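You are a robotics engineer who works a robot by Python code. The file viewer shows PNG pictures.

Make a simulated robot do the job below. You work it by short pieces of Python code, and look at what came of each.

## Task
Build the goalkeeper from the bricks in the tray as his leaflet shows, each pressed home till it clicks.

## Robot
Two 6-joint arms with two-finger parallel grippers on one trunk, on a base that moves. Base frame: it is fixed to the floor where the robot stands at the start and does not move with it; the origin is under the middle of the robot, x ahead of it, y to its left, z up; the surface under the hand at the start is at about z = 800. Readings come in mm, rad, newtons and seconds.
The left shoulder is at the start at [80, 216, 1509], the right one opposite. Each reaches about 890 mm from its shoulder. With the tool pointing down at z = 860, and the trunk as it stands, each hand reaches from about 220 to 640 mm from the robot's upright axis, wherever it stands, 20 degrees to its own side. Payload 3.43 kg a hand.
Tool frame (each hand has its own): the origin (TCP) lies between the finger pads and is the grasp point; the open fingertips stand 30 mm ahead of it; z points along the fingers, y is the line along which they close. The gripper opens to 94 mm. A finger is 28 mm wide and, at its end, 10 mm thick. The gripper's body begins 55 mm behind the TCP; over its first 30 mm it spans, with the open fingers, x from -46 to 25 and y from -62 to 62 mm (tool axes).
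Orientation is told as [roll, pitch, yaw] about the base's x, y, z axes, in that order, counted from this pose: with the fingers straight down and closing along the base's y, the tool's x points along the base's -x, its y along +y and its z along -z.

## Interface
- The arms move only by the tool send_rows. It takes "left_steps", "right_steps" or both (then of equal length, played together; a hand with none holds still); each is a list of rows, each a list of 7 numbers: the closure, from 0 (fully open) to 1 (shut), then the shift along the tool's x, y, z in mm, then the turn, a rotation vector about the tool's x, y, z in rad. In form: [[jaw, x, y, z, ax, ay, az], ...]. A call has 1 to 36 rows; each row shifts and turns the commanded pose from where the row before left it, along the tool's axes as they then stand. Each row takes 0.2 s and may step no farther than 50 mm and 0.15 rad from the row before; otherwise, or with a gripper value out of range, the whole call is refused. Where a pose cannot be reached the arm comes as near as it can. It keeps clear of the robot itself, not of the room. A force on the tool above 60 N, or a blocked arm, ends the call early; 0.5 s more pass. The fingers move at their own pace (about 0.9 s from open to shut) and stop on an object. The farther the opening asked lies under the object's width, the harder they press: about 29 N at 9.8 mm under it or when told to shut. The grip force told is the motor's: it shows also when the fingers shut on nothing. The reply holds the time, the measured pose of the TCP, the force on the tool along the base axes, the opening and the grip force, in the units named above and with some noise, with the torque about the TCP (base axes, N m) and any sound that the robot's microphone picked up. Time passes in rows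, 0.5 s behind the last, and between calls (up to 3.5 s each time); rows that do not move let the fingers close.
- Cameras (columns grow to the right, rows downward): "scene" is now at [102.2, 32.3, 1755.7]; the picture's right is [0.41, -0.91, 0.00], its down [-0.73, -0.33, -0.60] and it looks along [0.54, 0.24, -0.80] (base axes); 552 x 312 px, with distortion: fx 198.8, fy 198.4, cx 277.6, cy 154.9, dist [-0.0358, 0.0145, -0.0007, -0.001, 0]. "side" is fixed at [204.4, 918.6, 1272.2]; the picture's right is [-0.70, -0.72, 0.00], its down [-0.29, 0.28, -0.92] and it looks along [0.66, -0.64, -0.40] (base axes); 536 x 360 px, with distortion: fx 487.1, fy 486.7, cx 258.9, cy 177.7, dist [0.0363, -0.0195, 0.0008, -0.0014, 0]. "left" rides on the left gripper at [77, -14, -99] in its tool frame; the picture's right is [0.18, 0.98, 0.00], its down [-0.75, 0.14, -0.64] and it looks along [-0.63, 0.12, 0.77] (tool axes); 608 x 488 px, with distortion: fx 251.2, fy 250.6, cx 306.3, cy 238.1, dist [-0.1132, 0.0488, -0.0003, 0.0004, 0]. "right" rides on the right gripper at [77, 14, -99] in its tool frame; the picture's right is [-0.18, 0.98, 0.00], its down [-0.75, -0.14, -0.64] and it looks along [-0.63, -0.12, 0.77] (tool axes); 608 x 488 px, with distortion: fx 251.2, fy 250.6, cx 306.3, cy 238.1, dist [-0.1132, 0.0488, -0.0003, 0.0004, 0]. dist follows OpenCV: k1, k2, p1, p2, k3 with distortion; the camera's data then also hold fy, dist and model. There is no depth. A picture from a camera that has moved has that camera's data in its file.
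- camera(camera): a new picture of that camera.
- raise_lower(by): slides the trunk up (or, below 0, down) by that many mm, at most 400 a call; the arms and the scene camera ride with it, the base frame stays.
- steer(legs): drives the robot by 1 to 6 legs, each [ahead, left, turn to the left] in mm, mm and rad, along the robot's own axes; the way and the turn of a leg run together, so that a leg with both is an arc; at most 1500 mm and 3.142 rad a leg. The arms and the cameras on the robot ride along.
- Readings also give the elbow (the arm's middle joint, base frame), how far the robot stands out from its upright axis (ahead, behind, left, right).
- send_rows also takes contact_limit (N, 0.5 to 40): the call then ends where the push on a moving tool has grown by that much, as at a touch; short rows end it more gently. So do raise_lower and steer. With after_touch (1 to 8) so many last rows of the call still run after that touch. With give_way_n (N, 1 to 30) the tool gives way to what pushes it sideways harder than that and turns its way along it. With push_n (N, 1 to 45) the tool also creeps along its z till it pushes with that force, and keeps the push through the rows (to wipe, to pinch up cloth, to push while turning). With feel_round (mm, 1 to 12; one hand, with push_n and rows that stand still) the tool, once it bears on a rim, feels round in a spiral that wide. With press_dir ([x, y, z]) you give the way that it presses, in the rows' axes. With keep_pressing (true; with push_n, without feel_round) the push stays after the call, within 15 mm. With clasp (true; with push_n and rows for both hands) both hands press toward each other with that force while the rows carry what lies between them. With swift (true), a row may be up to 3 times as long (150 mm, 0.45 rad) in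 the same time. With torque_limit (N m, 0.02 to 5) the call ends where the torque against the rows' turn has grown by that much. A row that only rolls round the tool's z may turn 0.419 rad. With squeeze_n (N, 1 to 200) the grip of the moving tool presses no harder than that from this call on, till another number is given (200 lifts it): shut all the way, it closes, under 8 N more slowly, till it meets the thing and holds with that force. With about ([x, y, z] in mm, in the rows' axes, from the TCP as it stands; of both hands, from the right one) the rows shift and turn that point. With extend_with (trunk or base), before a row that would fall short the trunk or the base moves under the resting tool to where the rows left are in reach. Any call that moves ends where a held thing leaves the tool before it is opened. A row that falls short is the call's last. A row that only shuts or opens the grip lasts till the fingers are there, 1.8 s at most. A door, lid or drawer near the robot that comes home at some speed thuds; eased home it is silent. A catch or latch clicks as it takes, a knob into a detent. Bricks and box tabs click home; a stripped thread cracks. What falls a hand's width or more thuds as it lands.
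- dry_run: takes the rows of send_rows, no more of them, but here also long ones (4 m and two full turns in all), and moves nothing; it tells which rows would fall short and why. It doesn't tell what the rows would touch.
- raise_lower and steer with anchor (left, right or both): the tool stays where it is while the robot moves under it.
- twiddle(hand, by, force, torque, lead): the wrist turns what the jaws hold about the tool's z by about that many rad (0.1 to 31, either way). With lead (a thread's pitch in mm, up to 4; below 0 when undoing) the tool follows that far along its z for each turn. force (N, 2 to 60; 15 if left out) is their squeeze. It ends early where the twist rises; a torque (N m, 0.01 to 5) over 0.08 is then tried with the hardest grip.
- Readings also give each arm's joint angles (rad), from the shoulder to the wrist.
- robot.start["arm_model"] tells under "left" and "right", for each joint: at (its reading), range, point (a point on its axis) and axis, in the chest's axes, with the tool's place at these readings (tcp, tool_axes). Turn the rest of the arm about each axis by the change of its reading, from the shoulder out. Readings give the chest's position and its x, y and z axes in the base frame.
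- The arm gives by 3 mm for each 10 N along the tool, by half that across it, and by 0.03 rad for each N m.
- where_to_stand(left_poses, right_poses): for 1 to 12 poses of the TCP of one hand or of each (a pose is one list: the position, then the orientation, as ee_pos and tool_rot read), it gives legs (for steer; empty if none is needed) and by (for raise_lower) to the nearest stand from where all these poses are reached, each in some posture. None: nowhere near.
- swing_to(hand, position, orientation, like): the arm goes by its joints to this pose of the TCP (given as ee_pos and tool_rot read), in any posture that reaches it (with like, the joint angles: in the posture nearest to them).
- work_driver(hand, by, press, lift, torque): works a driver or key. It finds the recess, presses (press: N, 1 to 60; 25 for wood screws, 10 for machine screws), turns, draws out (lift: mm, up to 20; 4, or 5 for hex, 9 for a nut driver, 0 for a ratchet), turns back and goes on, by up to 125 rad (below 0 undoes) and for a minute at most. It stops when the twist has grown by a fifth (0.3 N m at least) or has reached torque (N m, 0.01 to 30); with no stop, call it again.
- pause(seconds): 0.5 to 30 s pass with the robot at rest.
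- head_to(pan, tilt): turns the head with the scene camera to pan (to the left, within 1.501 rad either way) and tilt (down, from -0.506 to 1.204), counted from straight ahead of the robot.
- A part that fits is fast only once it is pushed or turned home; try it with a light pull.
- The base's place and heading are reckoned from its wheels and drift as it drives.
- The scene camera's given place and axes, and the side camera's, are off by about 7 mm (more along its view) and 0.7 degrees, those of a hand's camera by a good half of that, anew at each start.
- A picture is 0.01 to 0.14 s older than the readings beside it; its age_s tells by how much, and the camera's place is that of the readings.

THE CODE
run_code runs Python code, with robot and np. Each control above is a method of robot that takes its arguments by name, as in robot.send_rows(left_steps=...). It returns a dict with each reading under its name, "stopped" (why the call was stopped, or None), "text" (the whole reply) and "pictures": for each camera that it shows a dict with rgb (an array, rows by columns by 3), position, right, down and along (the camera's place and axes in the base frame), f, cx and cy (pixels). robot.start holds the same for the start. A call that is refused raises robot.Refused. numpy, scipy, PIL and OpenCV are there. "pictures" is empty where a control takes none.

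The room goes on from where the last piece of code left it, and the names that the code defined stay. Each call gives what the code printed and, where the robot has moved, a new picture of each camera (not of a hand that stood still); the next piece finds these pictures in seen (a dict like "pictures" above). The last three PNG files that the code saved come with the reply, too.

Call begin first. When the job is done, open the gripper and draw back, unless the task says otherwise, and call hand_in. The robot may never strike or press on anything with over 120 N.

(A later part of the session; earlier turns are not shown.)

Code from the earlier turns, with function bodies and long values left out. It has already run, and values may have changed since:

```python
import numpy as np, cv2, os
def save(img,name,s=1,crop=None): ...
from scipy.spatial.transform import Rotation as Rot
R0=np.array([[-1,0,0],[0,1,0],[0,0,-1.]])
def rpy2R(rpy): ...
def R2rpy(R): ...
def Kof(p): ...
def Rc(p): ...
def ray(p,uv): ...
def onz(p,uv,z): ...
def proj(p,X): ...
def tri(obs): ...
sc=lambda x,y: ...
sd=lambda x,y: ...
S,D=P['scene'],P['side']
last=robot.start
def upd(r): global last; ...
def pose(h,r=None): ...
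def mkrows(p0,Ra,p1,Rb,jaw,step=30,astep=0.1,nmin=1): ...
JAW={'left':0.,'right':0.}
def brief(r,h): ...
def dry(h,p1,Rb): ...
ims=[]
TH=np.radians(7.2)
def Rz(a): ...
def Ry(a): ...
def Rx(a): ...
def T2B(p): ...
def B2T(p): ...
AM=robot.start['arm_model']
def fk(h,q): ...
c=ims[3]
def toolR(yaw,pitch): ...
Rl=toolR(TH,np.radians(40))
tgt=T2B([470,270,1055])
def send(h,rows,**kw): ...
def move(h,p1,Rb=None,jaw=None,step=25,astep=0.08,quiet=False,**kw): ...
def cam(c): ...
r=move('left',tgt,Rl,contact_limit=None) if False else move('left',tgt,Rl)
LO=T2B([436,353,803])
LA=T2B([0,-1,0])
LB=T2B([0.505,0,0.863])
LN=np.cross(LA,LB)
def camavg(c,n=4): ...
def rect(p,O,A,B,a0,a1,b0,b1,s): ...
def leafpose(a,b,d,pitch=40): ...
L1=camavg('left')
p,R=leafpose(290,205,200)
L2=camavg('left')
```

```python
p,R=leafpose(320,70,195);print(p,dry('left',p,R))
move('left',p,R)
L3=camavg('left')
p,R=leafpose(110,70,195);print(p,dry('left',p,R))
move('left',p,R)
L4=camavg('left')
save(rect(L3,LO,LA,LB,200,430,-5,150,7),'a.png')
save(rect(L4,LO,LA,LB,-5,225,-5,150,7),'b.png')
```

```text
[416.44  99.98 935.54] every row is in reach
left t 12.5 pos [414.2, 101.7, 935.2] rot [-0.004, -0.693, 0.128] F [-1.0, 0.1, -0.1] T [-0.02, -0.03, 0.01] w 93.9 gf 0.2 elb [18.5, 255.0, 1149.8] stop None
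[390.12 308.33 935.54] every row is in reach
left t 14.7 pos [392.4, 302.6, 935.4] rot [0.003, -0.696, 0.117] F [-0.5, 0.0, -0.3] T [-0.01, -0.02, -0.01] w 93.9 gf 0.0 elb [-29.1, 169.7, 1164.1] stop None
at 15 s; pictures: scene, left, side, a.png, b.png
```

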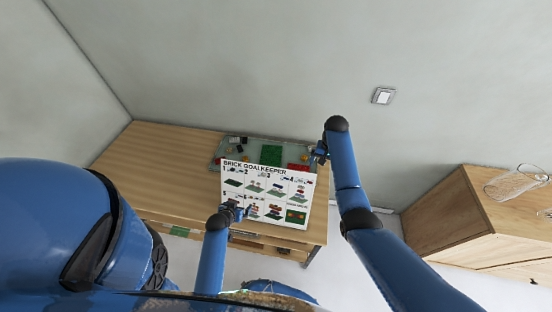

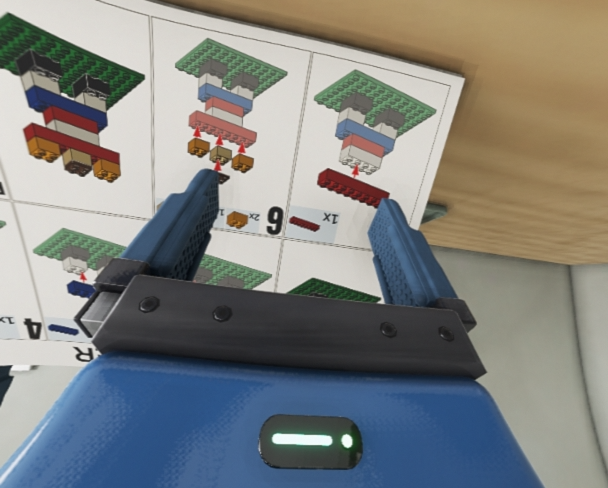

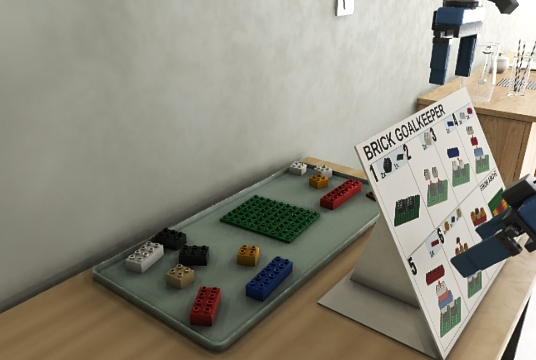

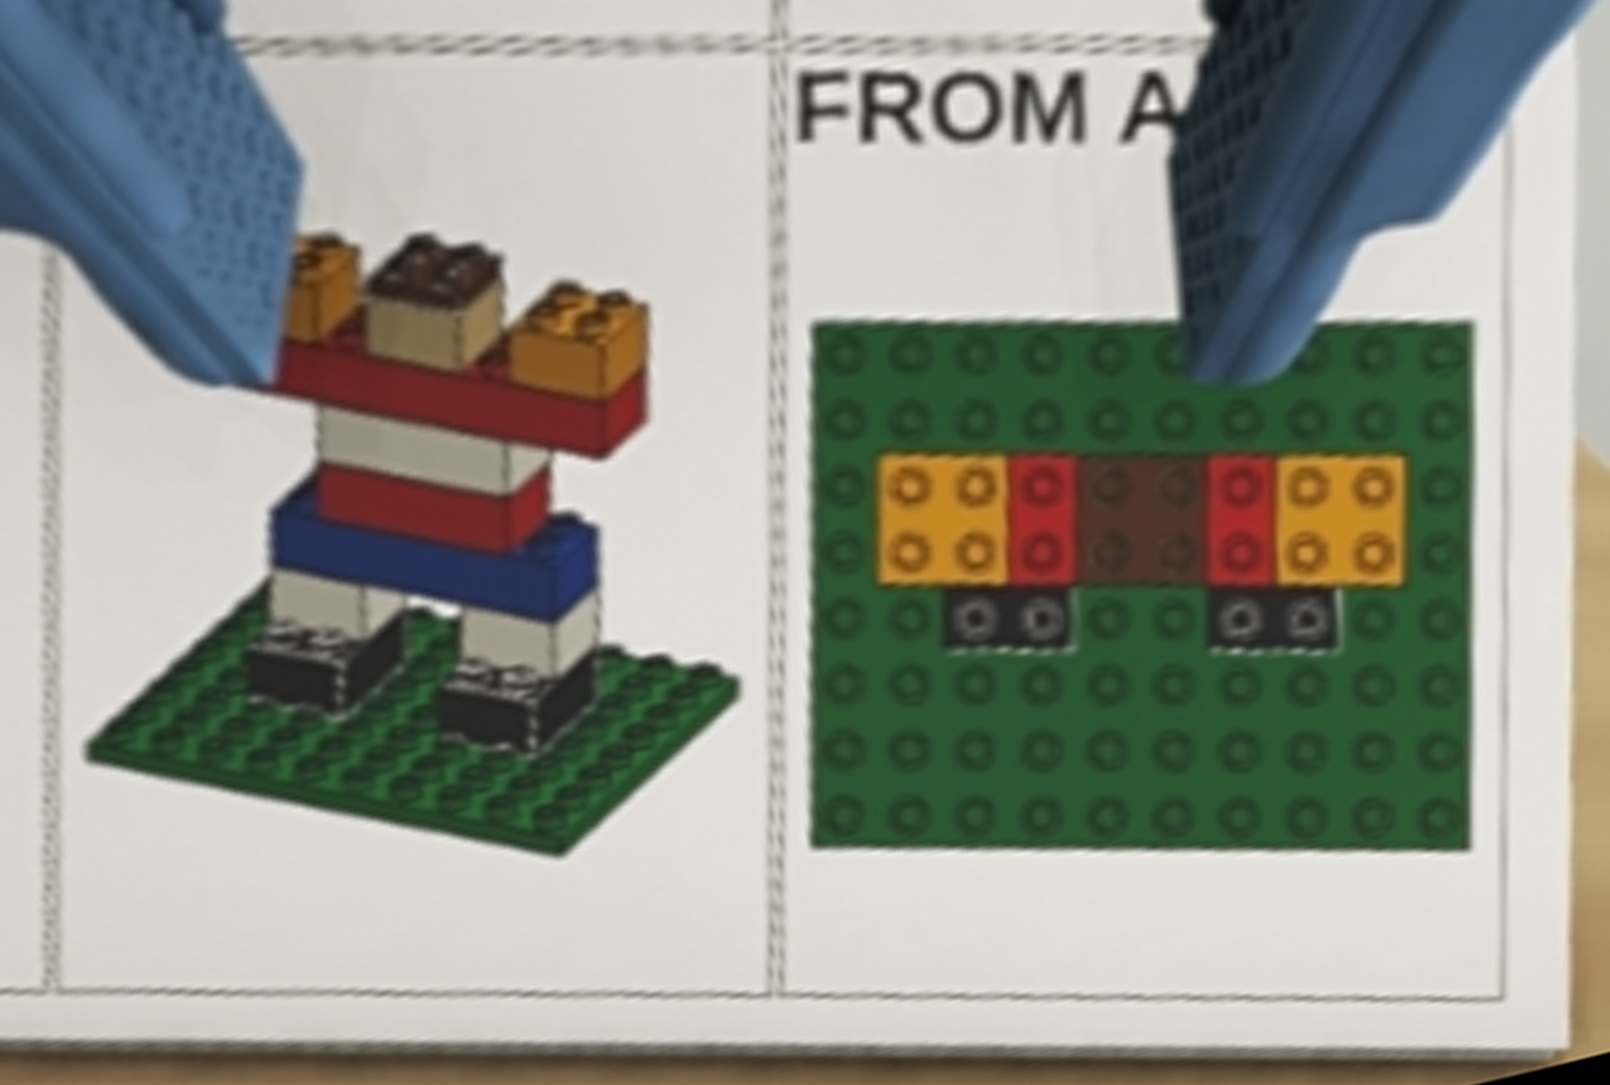

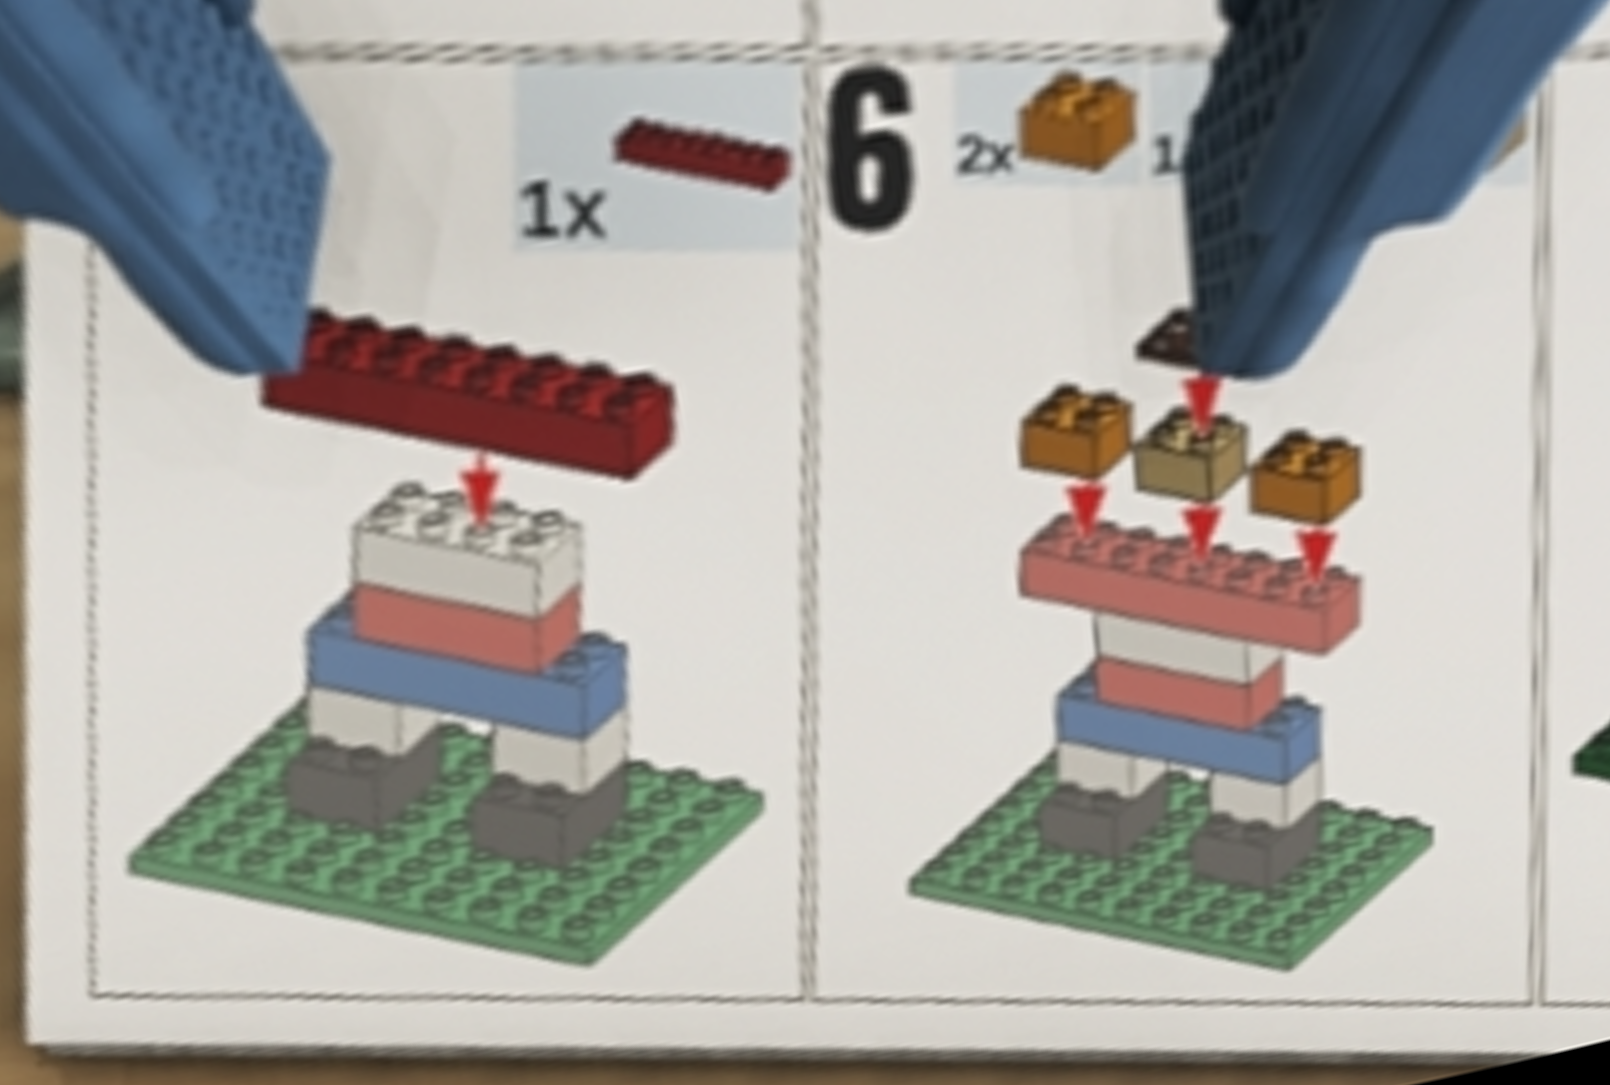

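```python
move('left',T2B([440,450,1080]),toolR(TH,np.radians(20)))
move('right',[600,-150,1150],toolR(0,0))
p=np.array([420,-420,1100.]);R=toolR(np.radians(125),0)
print(dry('right',p,R))
move('right',p,R)
C1=camavg('right',2)
save(C1['rgb'][::-1,::-1].copy(),'a.png',2.5)
```

```text
left t 14.9 pos [392.4, 302.4, 935.5] rot [0.005, -0.696, 0.117] F [-0.4, -0.7, -0.5] T [0.0, 0.02, 0.02] w 93.9 gf 0.1 elb [-29.1, 169.7, 1164.1] stop None
   >> left hand out of reach, approached as far as the arm can: row 1 (row 1: the arm would meet the robot's body; short by 25.0 mm and 0.035 rad)
right t 16.3 pos [608.0, -98.3, 1128.6] rot [0.0, 0.001, 0.0] F [0.3, 0.2, -0.2] T [-0.01, 0.0, -0.02] w 94.2 gf 0.0 elb [310.7, -164.4, 1231.7] stop None
   >> right hand out of reach, approached as far as the arm can: row 4 (row 4: joint 5 at its end (1 is at the shoulder); short by 6.0 mm and 0.0 rad)
right hand would fall short: row 1, 2, 3, 4, 5, 6, 7, 8, 9, 10, 11, 12, 13, 14, 15, 16 (row 1: joint 5 at its end (1 is at the shoulder); short by 19.0 mm and 0.105 rad; no clear posture reaches the last pose from here; it does with the base -141.0 mm ahead and 141.0 to the left; it does with the tool turned by [-0.052, -0.262, 0.0] rad about the base axes; with extend_with the robot looks for a place from which the rows are in reach)
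right t 16.8 pos [605.9, -103.3, 1128.1] rot [0.004, -0.008, 0.035] F [-0.3, -0.4, 0.2] T [0.0, 0.0, -0.02] w 94.2 gf 0.1 elb [309.6, -165.9, 1231.8] stop None
   >> right hand out of reach, approached as far as the arm can: row 1 (row 1: joint 5 at its end (1 is at the shoulder); short by 7.0 mm and 0.035 rad)
at 17 s; pictures: scene, right, side, a.png
```

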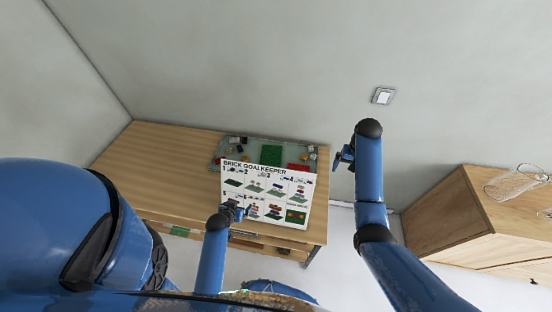

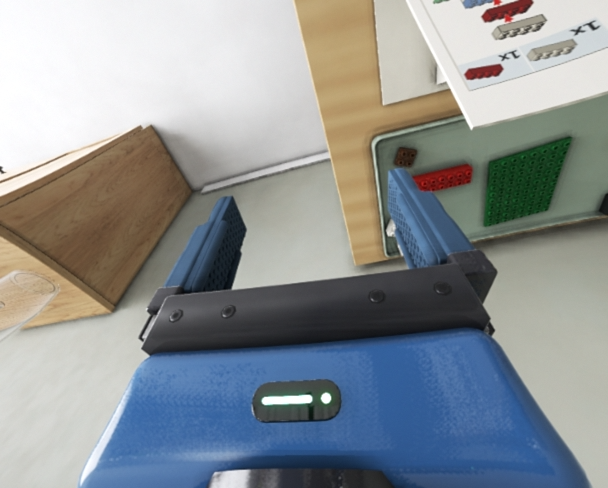

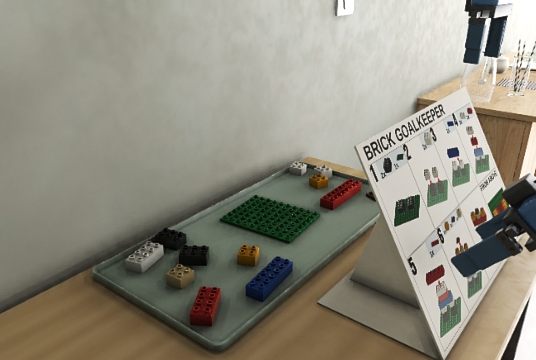

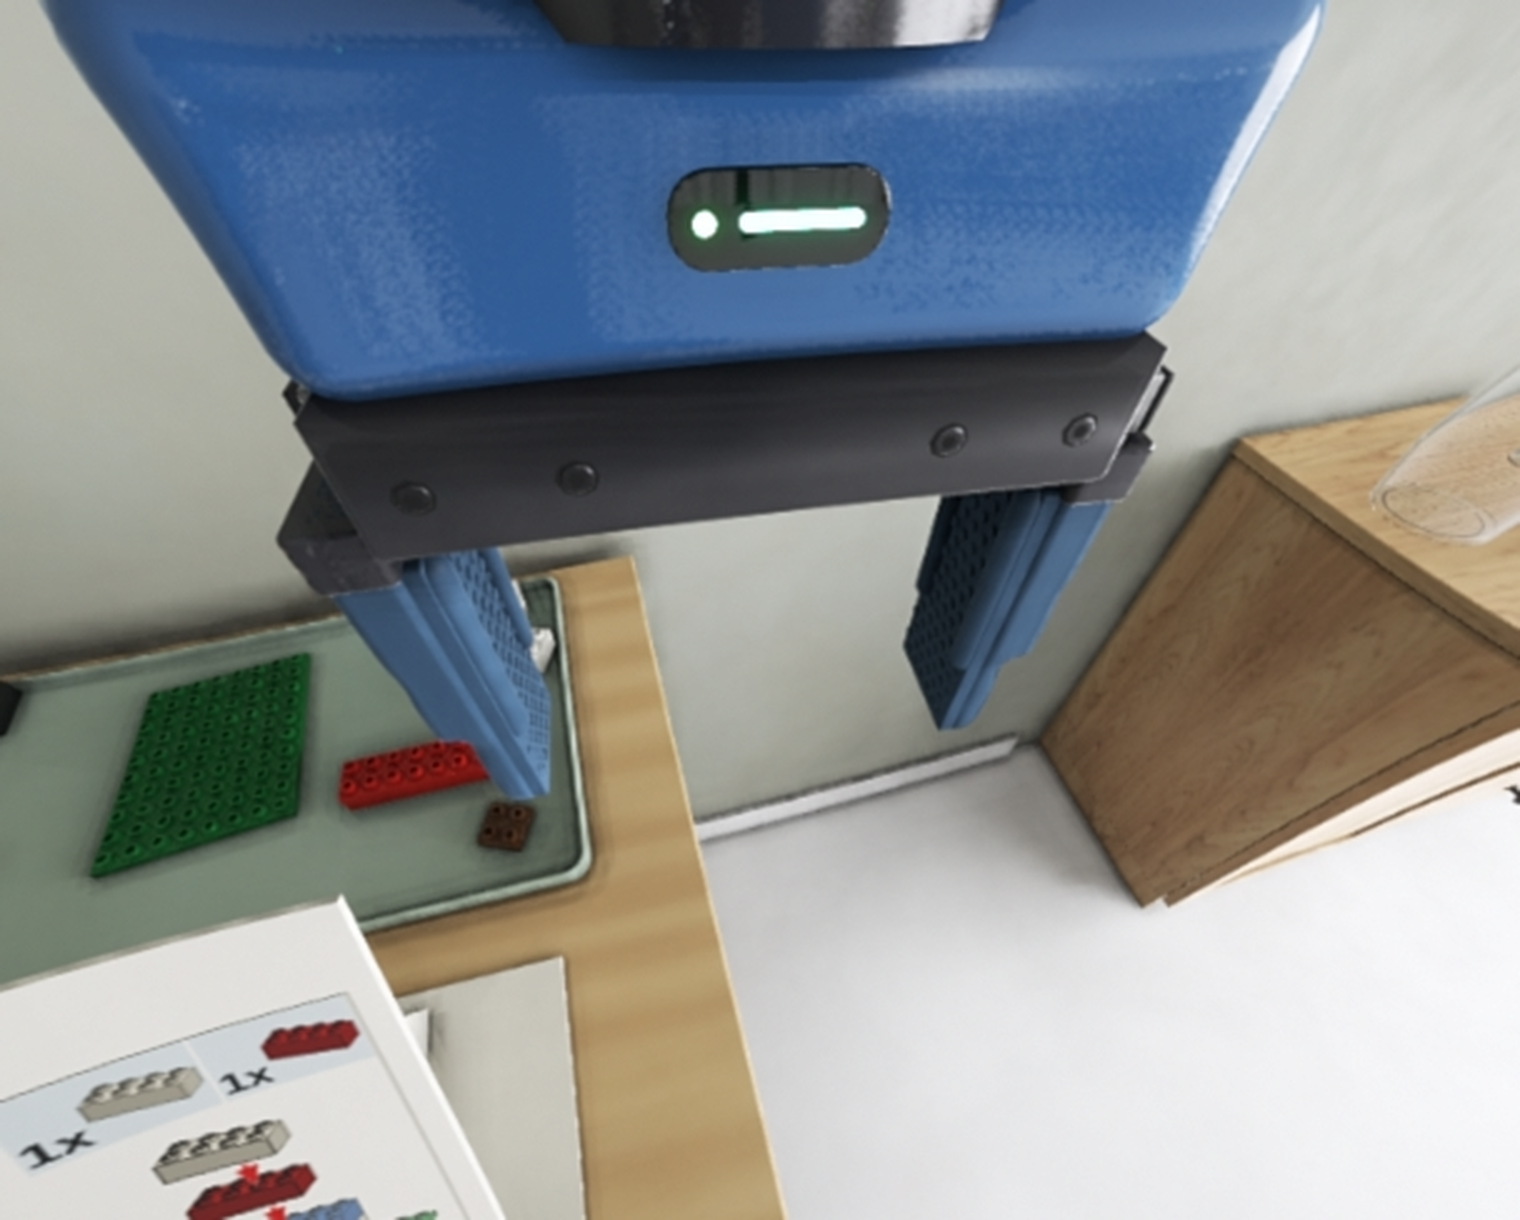

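```python
class Short(Exception): pass
def move(h,p1,Rb=None,jaw=None,step=25,astep=0.08,quiet=False,check=True,**kw):
    p0,Ra=pose(h)
    if Rb is None: Rb=Ra
    if jaw is None: jaw=JAW[h]
    if check:
        t=dry(h,p1,Rb)
        if 'every row is in reach' not in t: raise Short(t)
    r=send(h,mkrows(p0,Ra,np.array(p1,float),Rb,jaw,step,astep),**kw)
    if not quiet or r['stopped'] or 'out of reach' in r['text']: brief(r,h)
    if r['stopped'] and not kw: raise Short(r['stopped'])
    return r
ims=[]
for pan,tilt in [(1.5,0.4),(-1.5,0.4),(1.5,0.0),(-1.5,0.0)]:
    r=upd(robot.head_to(pan=pan,tilt=tilt))
    ims.append(cam('scene'))
save(np.vstack([np.hstack([ims[0]['rgb'],ims[1]['rgb']]),np.hstack([ims[2]['rgb'],ims[3]['rgb']])]),'a.png',1.5)
upd(robot.head_to(pan=0.1,tilt=0.9))
for h in ('left','right'):
    print(h,robot.where_to_stand(**{h+'_poses':[list(T2B([843,190,845]))+[0,0,TH],list(T2B([843,190,980]))+[0,0,TH]]})['text'])
```

```text
left legs: [[675.0, -375.0, 0.0], [0.0, 0.0, -0.262]]
by: -100.0
right legs: None
by: None
at 30 s; pictures: scene, side, a.png
```

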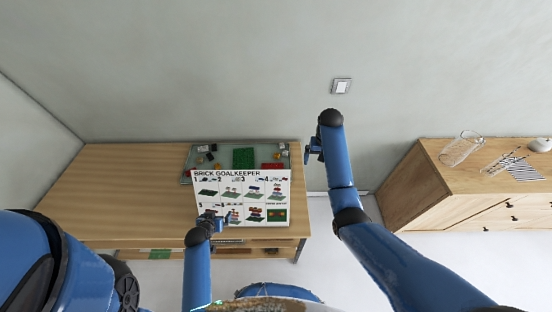

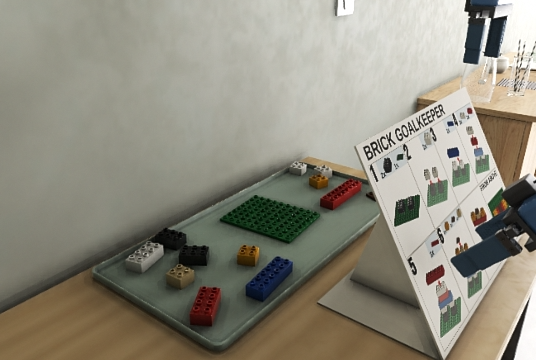

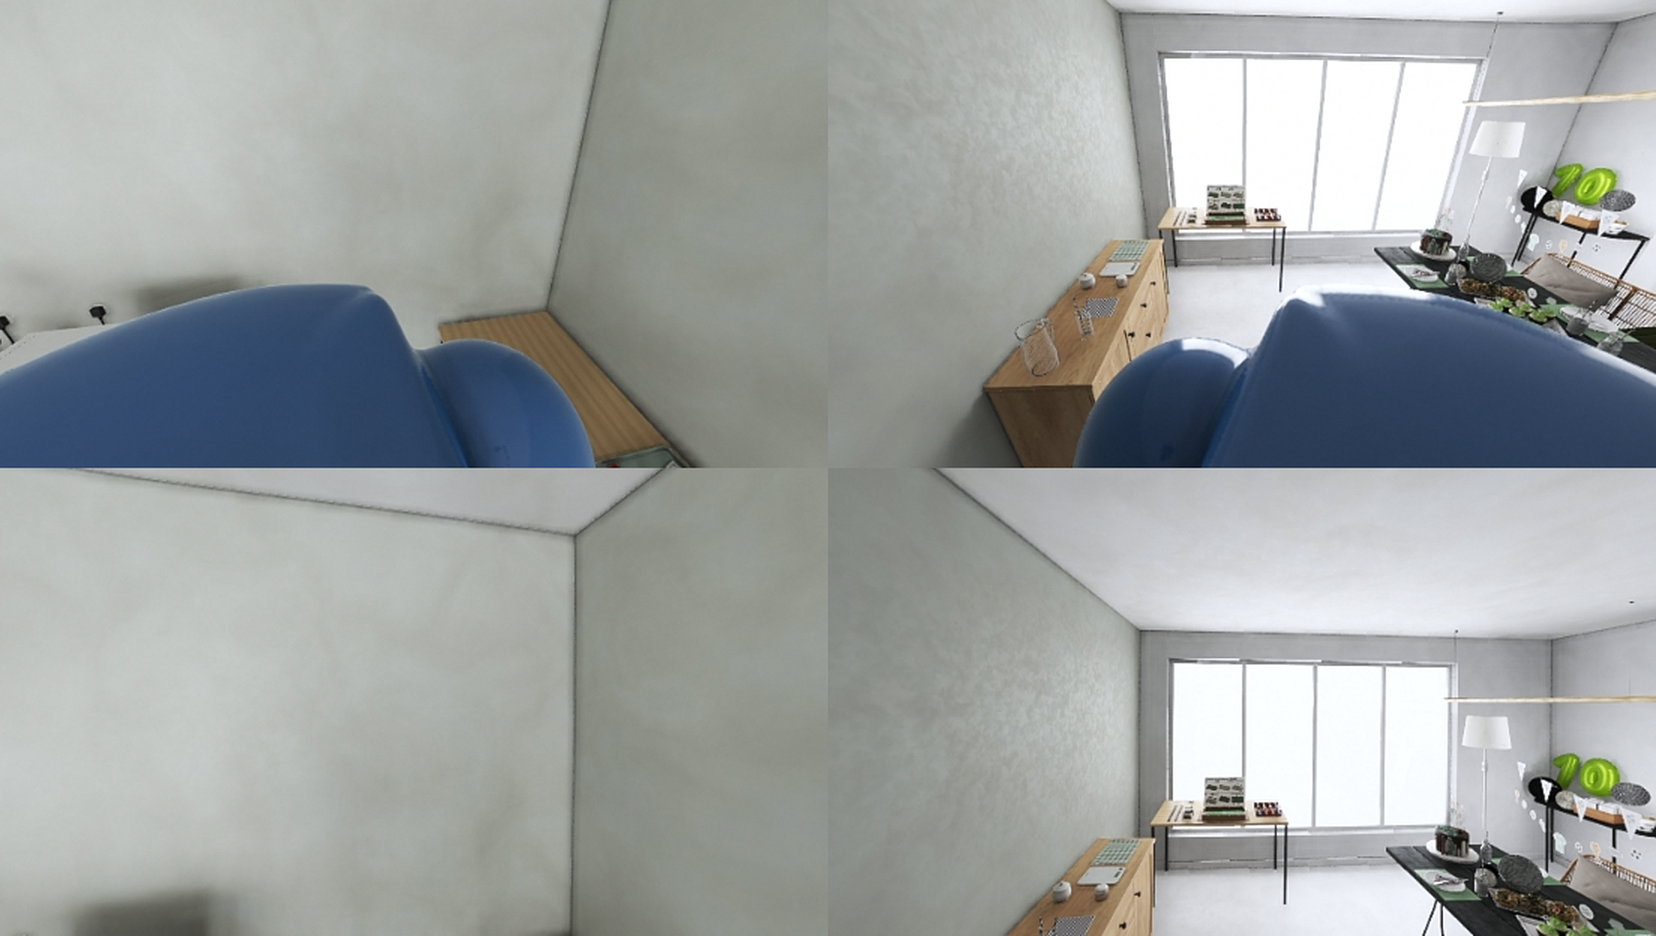

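```python
def chest(r=None):
    r=r or last
    return np.array(r['chest position'],float),np.array(r['chest axes'],float).T
def FK(h,q,r=None):
    c,A=chest(r);p,R,pts=fk(h,q)
    return c+A@p,A@R,c+pts@A.T
def jrows(h,q1,n=None):
    q0=np.array(last[h+'_joint angles']);q1=np.array(q1,float)
    if n is None:
        n=2
        while True:
            Ps=[FK(h,q0+(q1-q0)*s) for s in np.linspace(0,1,n+1)]
            if max(np.linalg.norm(a[0]-b[0]) for a,b in zip(Ps,Ps[1:]))<40 and max(Rot.from_matrix(a[1].T@b[1]).magnitude() for a,b in zip(Ps,Ps[1:]))<0.11: break
            n+=1
    rows=[]
    for a,b in zip(Ps,Ps[1:]):
        rows.append([JAW[h]]+list(map(float,a[1].T@(b[0]-a[0])))+list(map(float,Rot.from_matrix(a[1].T@b[1]).as_rotvec())))
    return rows,np.array([a[0] for a in Ps])
move('left',T2B([475,260,1060]),toolR(TH,np.radians(40)))
move('left',T2B([500,330,1200]),toolR(TH,np.radians(55)))
print(last['left_joint angles'],FK('left',last['left_joint angles'])[0])
ql=[1.5,0.45,0,1.6,0,-0.7,0]
rows,path=jrows('left',ql);print(len(rows),B2T(path[::3]));print(robot.dry_run(left_steps=rows)['text'])
print(last['right_joint angles'])
qr=[-0.0,-0.1,0,0.6,0,-1.6,0]
print(FK('right',qr))
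```

```text
left t 31.2 pos [438.8, 321.0, 1060.3] rot [0.006, -0.699, 0.129] F [-0.2, 0.3, -0.1] T [0.01, -0.02, -0.03] w 93.9 gf 0.1 elb [17.1, 189.3, 1153.2] stop None
left t 33.1 pos [454.3, 391.8, 1198.2] rot [-0.008, -0.959, 0.131] F [-0.4, -0.1, 0.5] T [-0.02, -0.01, -0.01] w 93.9 gf 0.0 elb [70.7, 208.9, 1143.9] stop None
[0.644, -0.127, 0.0, 2.382, 0.431, -1.382, -0.4] [ 455.24  392.4  1198.61]
18 [[ 500.83  332.25 1198.61]
 [ 512.46  432.72 1198.66]
 [ 500.83  536.53 1203.3 ]
 [ 465.98  638.12 1212.56]
 [ 409.29  732.27 1226.35]
 [ 333.29  814.42 1244.49]
 [ 241.39  880.88 1266.66]]
every row is in reach
[-0.211, 0.593, 0.0, 1.424, 0.002, -2.009, 0.176]
(array([  18.04, -215.26,  754.48]), array([[-0.45, -0.  , -0.89],
       [ 0.  ,  1.  , -0.  ],
       [ 0.89, -0.  , -0.45]]), array([[  80.33, -215.18, 1610.12],
       [  80.3 , -215.19, 1508.22],
       [  69.43, -215.2 , 1400.05],
       [  80.97, -215.22, 1143.91],
       [  97.16, -215.23, 1036.99],
       [ 200.76, -215.23,  847.42],
       [ 138.37, -215.24,  815.68]]))
at 33 s; pictures: scene, left, side
```

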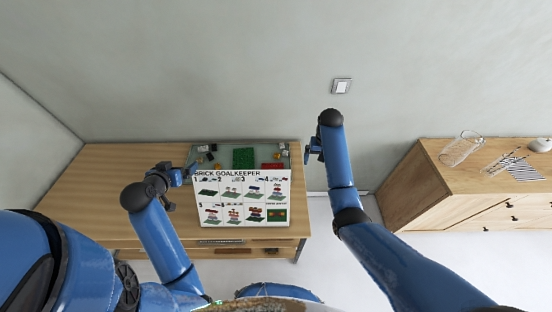

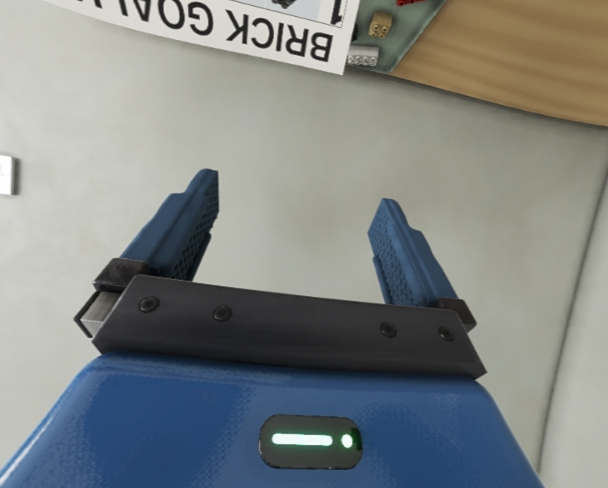

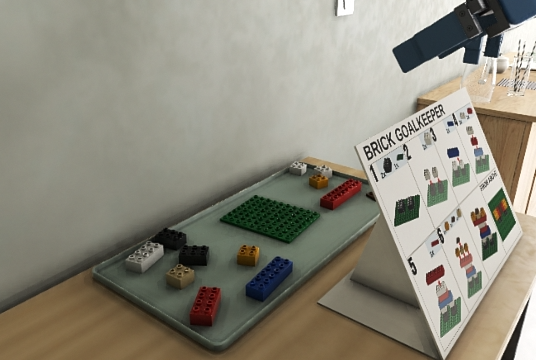

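```python
print(B2T(onz(ims[1],[((1376-828)/1.5,248/1.5),((1440-828)/1.5,295/1.5),((1655-828)/1.5,390/1.5)],750)))
def rob(r=None):
    return np.array((r or last)['robot x, y, heading'],float)
def drive_to(uv,head,**kw):
    x,y,h=rob();t=T2B([uv[0],uv[1],0]);d=Rz(-h)@(t-[x,y,0])
    legs=[[float(d[0]),float(d[1]),0.]]
    dh=head+TH-h
    if abs(dh)>0.01: legs.append([0,0,float(dh)])
    r=upd(robot.steer(legs=legs,**kw))
    x,y,h=rob();print('robot T',B2T([x,y,0])[:2],'head',round(h-TH,3),'stop',r['stopped'],'stands',r['stands out'])
    for l in r['text'].split('\n'):
        if any(w in l.lower() for w in ('sound','bump','short','heard')): print('   >>',l)
    return r
r=drive_to((-20,-520),0)
upd(robot.head_to(pan=0.0,tilt=0.9))
print(r['text'])
```

```text
[[-1168.08 -2216.63   750.  ]
 [-1258.85 -1546.22   750.  ]
 [-1685.98  -862.53   750.  ]]
robot T [ -19.29 -532.48] head -0.002 stop None stands [652.0, 348.0, 453.0, 322.0]
t: 37.0
left_ee_pos: [452.4, -86.2, 1200.2]
left_tool_rot: [-0.005, -0.958, 0.247]
left_ft_force: [-0.1, -0.2, -0.3]
left_torque: [0.0, 0.02, 0.04]
left_gripper_width: 93.9
left_finger_force: 0.1
left_joint angles: [0.642, -0.127, 0.0, 2.382, 0.428, -1.382, -0.398]
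left_elbow: [95.7, -312.3, 1143.3]
right_ee_pos: [660.8, -560.2, 1125.4]
right_tool_rot: [0.003, -0.008, 0.156]
right_ft_force: [-0.6, -0.5, 0.5]
right_torque: [-0.04, 0.01, -0.01]
right_gripper_width: 94.2
right_finger_force: 0.0
right_joint angles: [-0.209, 0.593, 0.0, 1.422, 0.002, -2.009, 0.175]
right_elbow: [371.4, -658.2, 1228.7]
trunk travel left (down, up): [-840.0, 0.0]
robot x, y, heading: [47.6, -530.7, 0.124]
stands out: [652.0, 348.0, 453.0, 322.0]
chest position: [47.6, -529.8, 1507.6]
chest axes: [[0.9928, 0.1199, -0.0004], [-0.1199, 0.9928, 0.0012], [0.0005, -0.0011, 1.0]]
head pan, tilt: [0.101, 0.901]
at 38 s; pictures: scene, right, left, side
```

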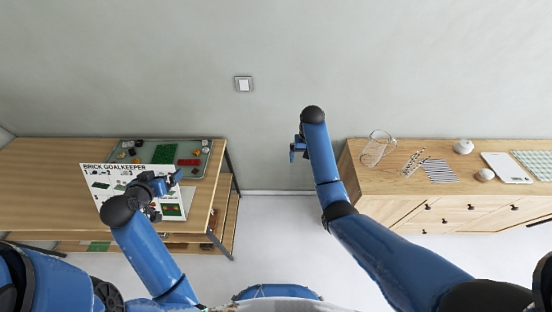

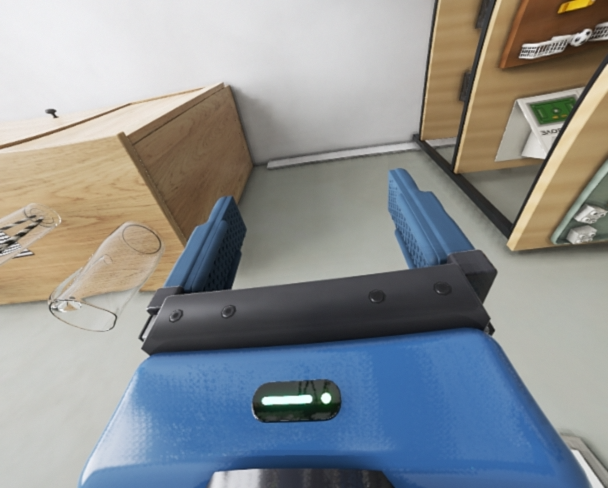

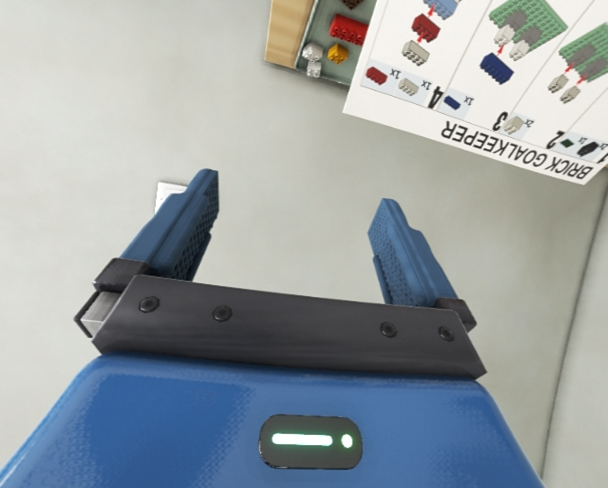

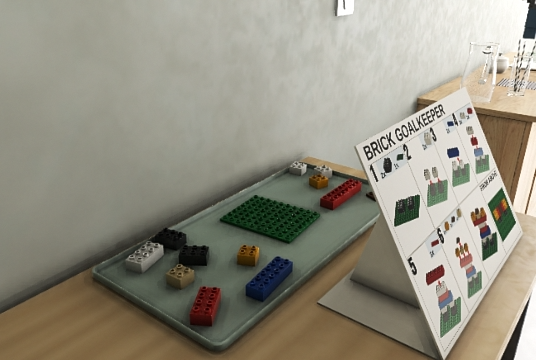

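```python
S1=seen['scene'];Rr=seen['right']
print('switch',B2T(tri([(S1,(243,84)),(S,(411,97))])[0]))
print('side',B2T(onz(Rr,[(253,165),(223,84)],0)),'leg',B2T(onz(Rr,[(418,140)],0)),B2T(onz(S1,[(232,260),(240,197)],0)))
print('table corners',B2T(onz(S1,[(227,139),(205,233)],800)))
print('sideboard top',B2T(tri([(S1,(356,195)),(Rr,(121,134))])[0]))
def jmove(h,q,show=True):
    rows,path=jrows(h,q)
    if show: print(B2T(path[::max(1,len(path)//5)]))
    t=robot.dry_run(**{h+'_steps':rows[:36]})['text']
    if 'every row is in reach' not in t: raise Short(t)
    r=send(h,rows);brief(r,h);print(r[h+'_joint angles']);return r
jmove('right',[0.0,0.25,0,0.9,0,-1.7,0])
C1=camavg('right',2)
save(C1['rgb'],'a.png',2)
```

```text
switch [1018.36 -357.15 1182.36]
side [[  999.18  -977.04     0.  ]
 [  610.54 -1002.27     0.  ]] leg [ 992.47 -136.71    0.  ] [[ 410.25 -168.78    0.  ]
 [ 965.51 -172.63    0.  ]]
table corners [[ 986.22 -203.53  800.  ]
 [ 381.   -190.6   800.  ]]
sideboard top [ 580.53 -958.09  794.89]
[[ 585.34 -639.06 1128.21]
 [ 563.29 -663.5  1066.47]
 [ 531.84 -687.18 1006.6 ]
 [ 491.15 -709.07  949.87]
 [ 441.66 -728.19  897.51]
 [ 384.08 -743.58  850.7 ]]
right t 40.8 pos [443.9, -699.4, 831.6] rot [0.0, 0.55, 0.117] F [-0.4, 0.5, -0.2] T [0.0, 0.02, 0.02] w 94.2 gf 0.1 elb [276.7, -717.9, 1165.7] stop None
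[-0.002, 0.248, 0.0, 0.915, 0.0, -1.71, 0.003]
at 41 s; pictures: scene, right, side, a.png
```

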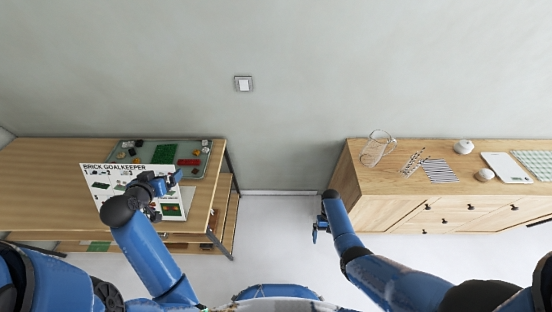

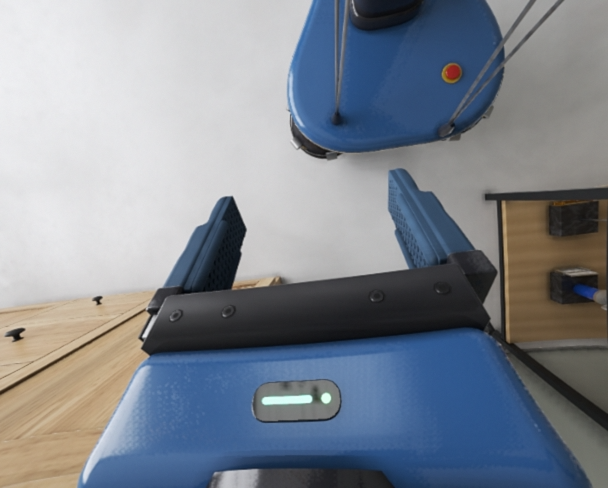

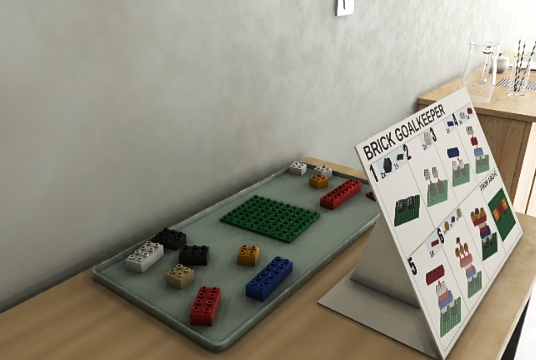

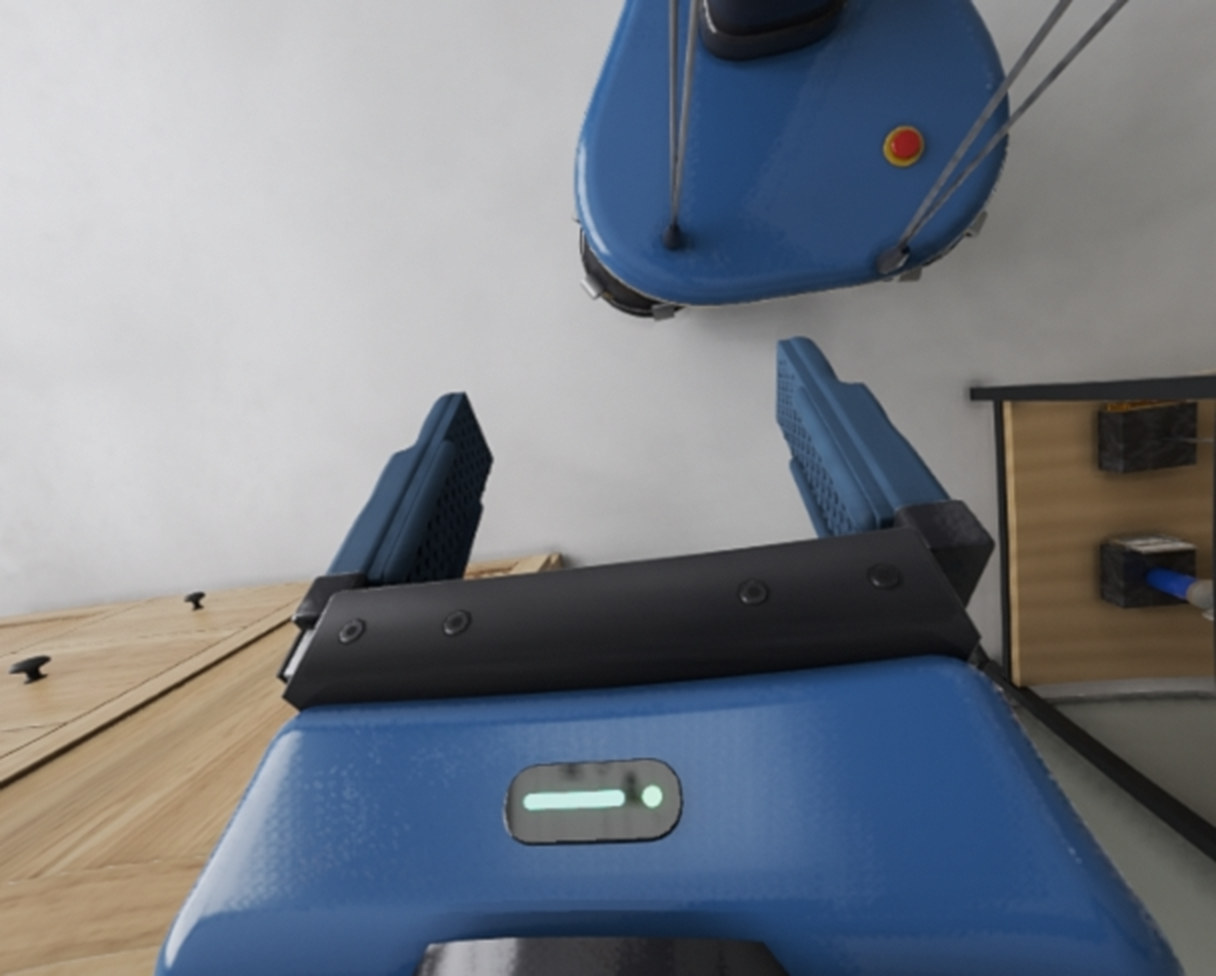

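```python
def B2R(P_):
    x,y,h=rob();return (np.array(P_)-[x,y,0])@Rz(h)
out=np.array([(622,0),(590,110),(575,190),(585,245),(620,280),(690,305),(780,298),(880,282),(950,245),(1000,175),(1007,100),(975,10)])/2
for z in (150,220): print(z,B2R(onz(C1,out,z))[:,:2].round().tolist())
wh=np.array([(582,285),(597,298),(660,318),(915,280),(985,228)])/2
for z in (20,80): print(z,B2R(onz(C1,wh,z))[:,:2].round().tolist())
print('leg foot',B2T(onz(C1,(972/2,394/2),0)))
print('leg foot tri',B2T(tri([(C1,(486,197)),(S1,(232.5,260))])[0]))
print('wheel tri',B2R(tri([(C1,(672/2,240/2)),(S1,(293,287))])[0]))
print('sideboard foot',B2T(onz(C1,(560/2,555/2),0)))
```

```text
150 [[-244.0, -166.0], [-99.0, -239.0], [16.0, -283.0], [103.0, -281.0], [167.0, -236.0], [224.0, -135.0], [236.0, 3.0], [236.0, 156.0], [198.0, 266.0], [112.0, 345.0], [13.0, 358.0], [-110.0, 318.0]]
220 [[-191.0, -169.0], [-59.0, -236.0], [46.0, -276.0], [125.0, -274.0], [183.0, -233.0], [236.0, -141.0], [247.0, -15.0], [247.0, 125.0], [212.0, 226.0], [133.0, 298.0], [43.0, 309.0], [-69.0, 273.0]]
20 [[131.0, -312.0], [160.0, -289.0], [216.0, -181.0], [222.0, 275.0], [154.0, 402.0]]
80 [[146.0, -305.0], [172.0, -283.0], [225.0, -182.0], [231.0, 245.0], [167.0, 364.0]]
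leg foot [ 421.26 -163.05    0.  ]
leg foot tri [ 413.9  -173.96   14.45]
wheel tri [ 202.01 -126.16  379.54]
sideboard foot [ 615.89 -981.98    0.  ]
at 41 s; pictures: none, as the robot has not moved
```

```python
jmove('right',[0.0,-0.35,0,1.25,0,-1.85,0])
jmove('left',[1.5,0.5,0,1.55,0,-0.9,0])
print(last['stands out'], B2T(FK('left',last['left_joint angles'])[2]))
```

```text
[[ 354.32 -749.31  832.74]
 [ 282.84 -749.15  813.53]
 [ 210.03 -748.92  802.52]
 [ 136.9  -748.62  799.79]
 [  64.45 -748.26  805.3 ]]
right t 43.1 pos [120.6, -738.2, 806.3] rot [-0.004, 0.949, 0.115] F [0.0, -0.1, -0.1] T [0.03, 0.02, 0.02] w 94.2 gf 0.0 elb [65.7, -741.3, 1153.8] stop None
[0.007, -0.346, 0.0, 1.234, -0.007, -1.838, -0.003]
[[ 437.66 -142.95 1200.33]
 [ 436.94  -43.07 1195.28]
 [ 413.53   57.78 1194.9 ]
 [ 367.67  154.46 1199.23]
 [ 300.75  242.08 1208.23]
 [ 215.23  316.24 1221.78]
 [ 114.44  373.26 1239.67]]
left t 47.2 pos [68.0, 387.8, 1237.1] rot [0.003, -1.149, 1.612] F [-0.1, 0.3, -0.6] T [0.01, 0.02, 0.04] w 93.9 gf 0.0 elb [89.5, -96.8, 1205.6] stop None
[1.501, 0.506, 0.0, 1.541, 0.005, -0.897, -0.005]
[305.0, 348.0, 945.0, 322.0] [[  61.75 -316.86 1611.76]
 [  61.74 -316.88 1509.96]
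 [  65.73 -264.37 1414.84]
 [  77.47 -109.37 1210.82]
 [  85.55   -2.43 1224.52]
 [ 100.02  188.89 1323.57]
 [ 105.11  252.58 1294.97]]
at 47 s; pictures: scene, right, left, side
```

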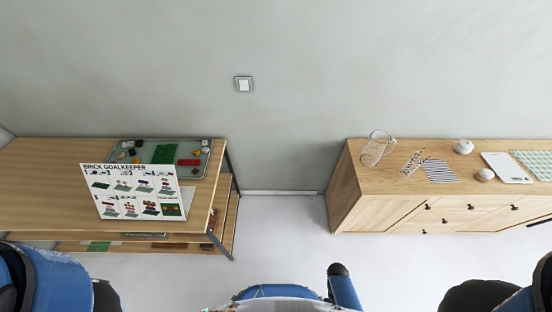

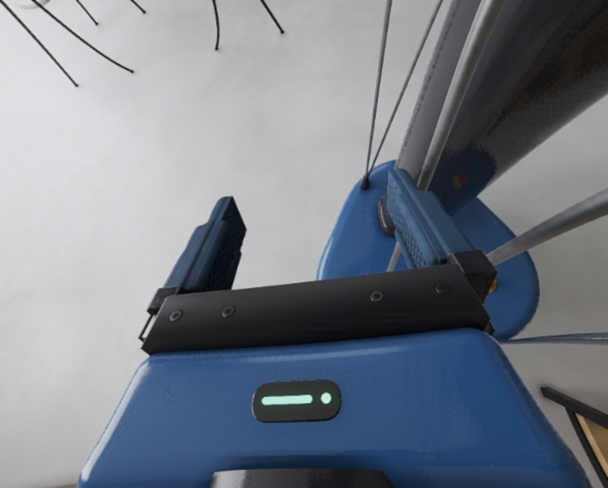

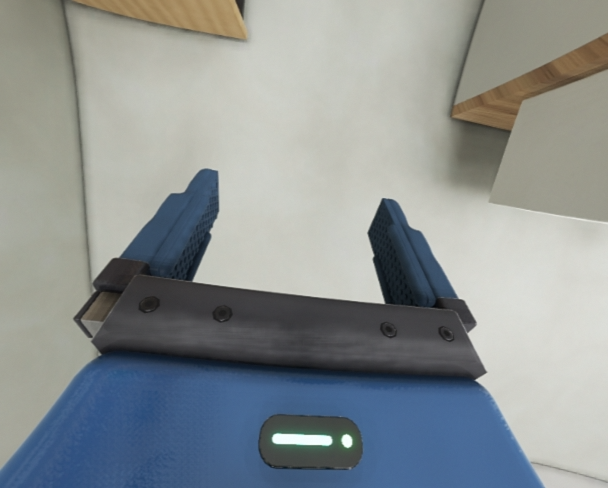

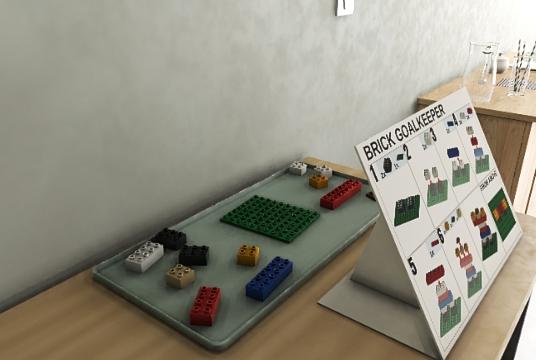

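```python
drive_to((200,-535),0)
S2=cam('scene')
save(S2['rgb'],'a.png',3)
```

```text
robot T [ 196.73 -535.58] head -0.013 stop None stands [305.0, 380.0, 944.0, 318.0]
at 49 s; pictures: scene, right, left, side, a.png
```

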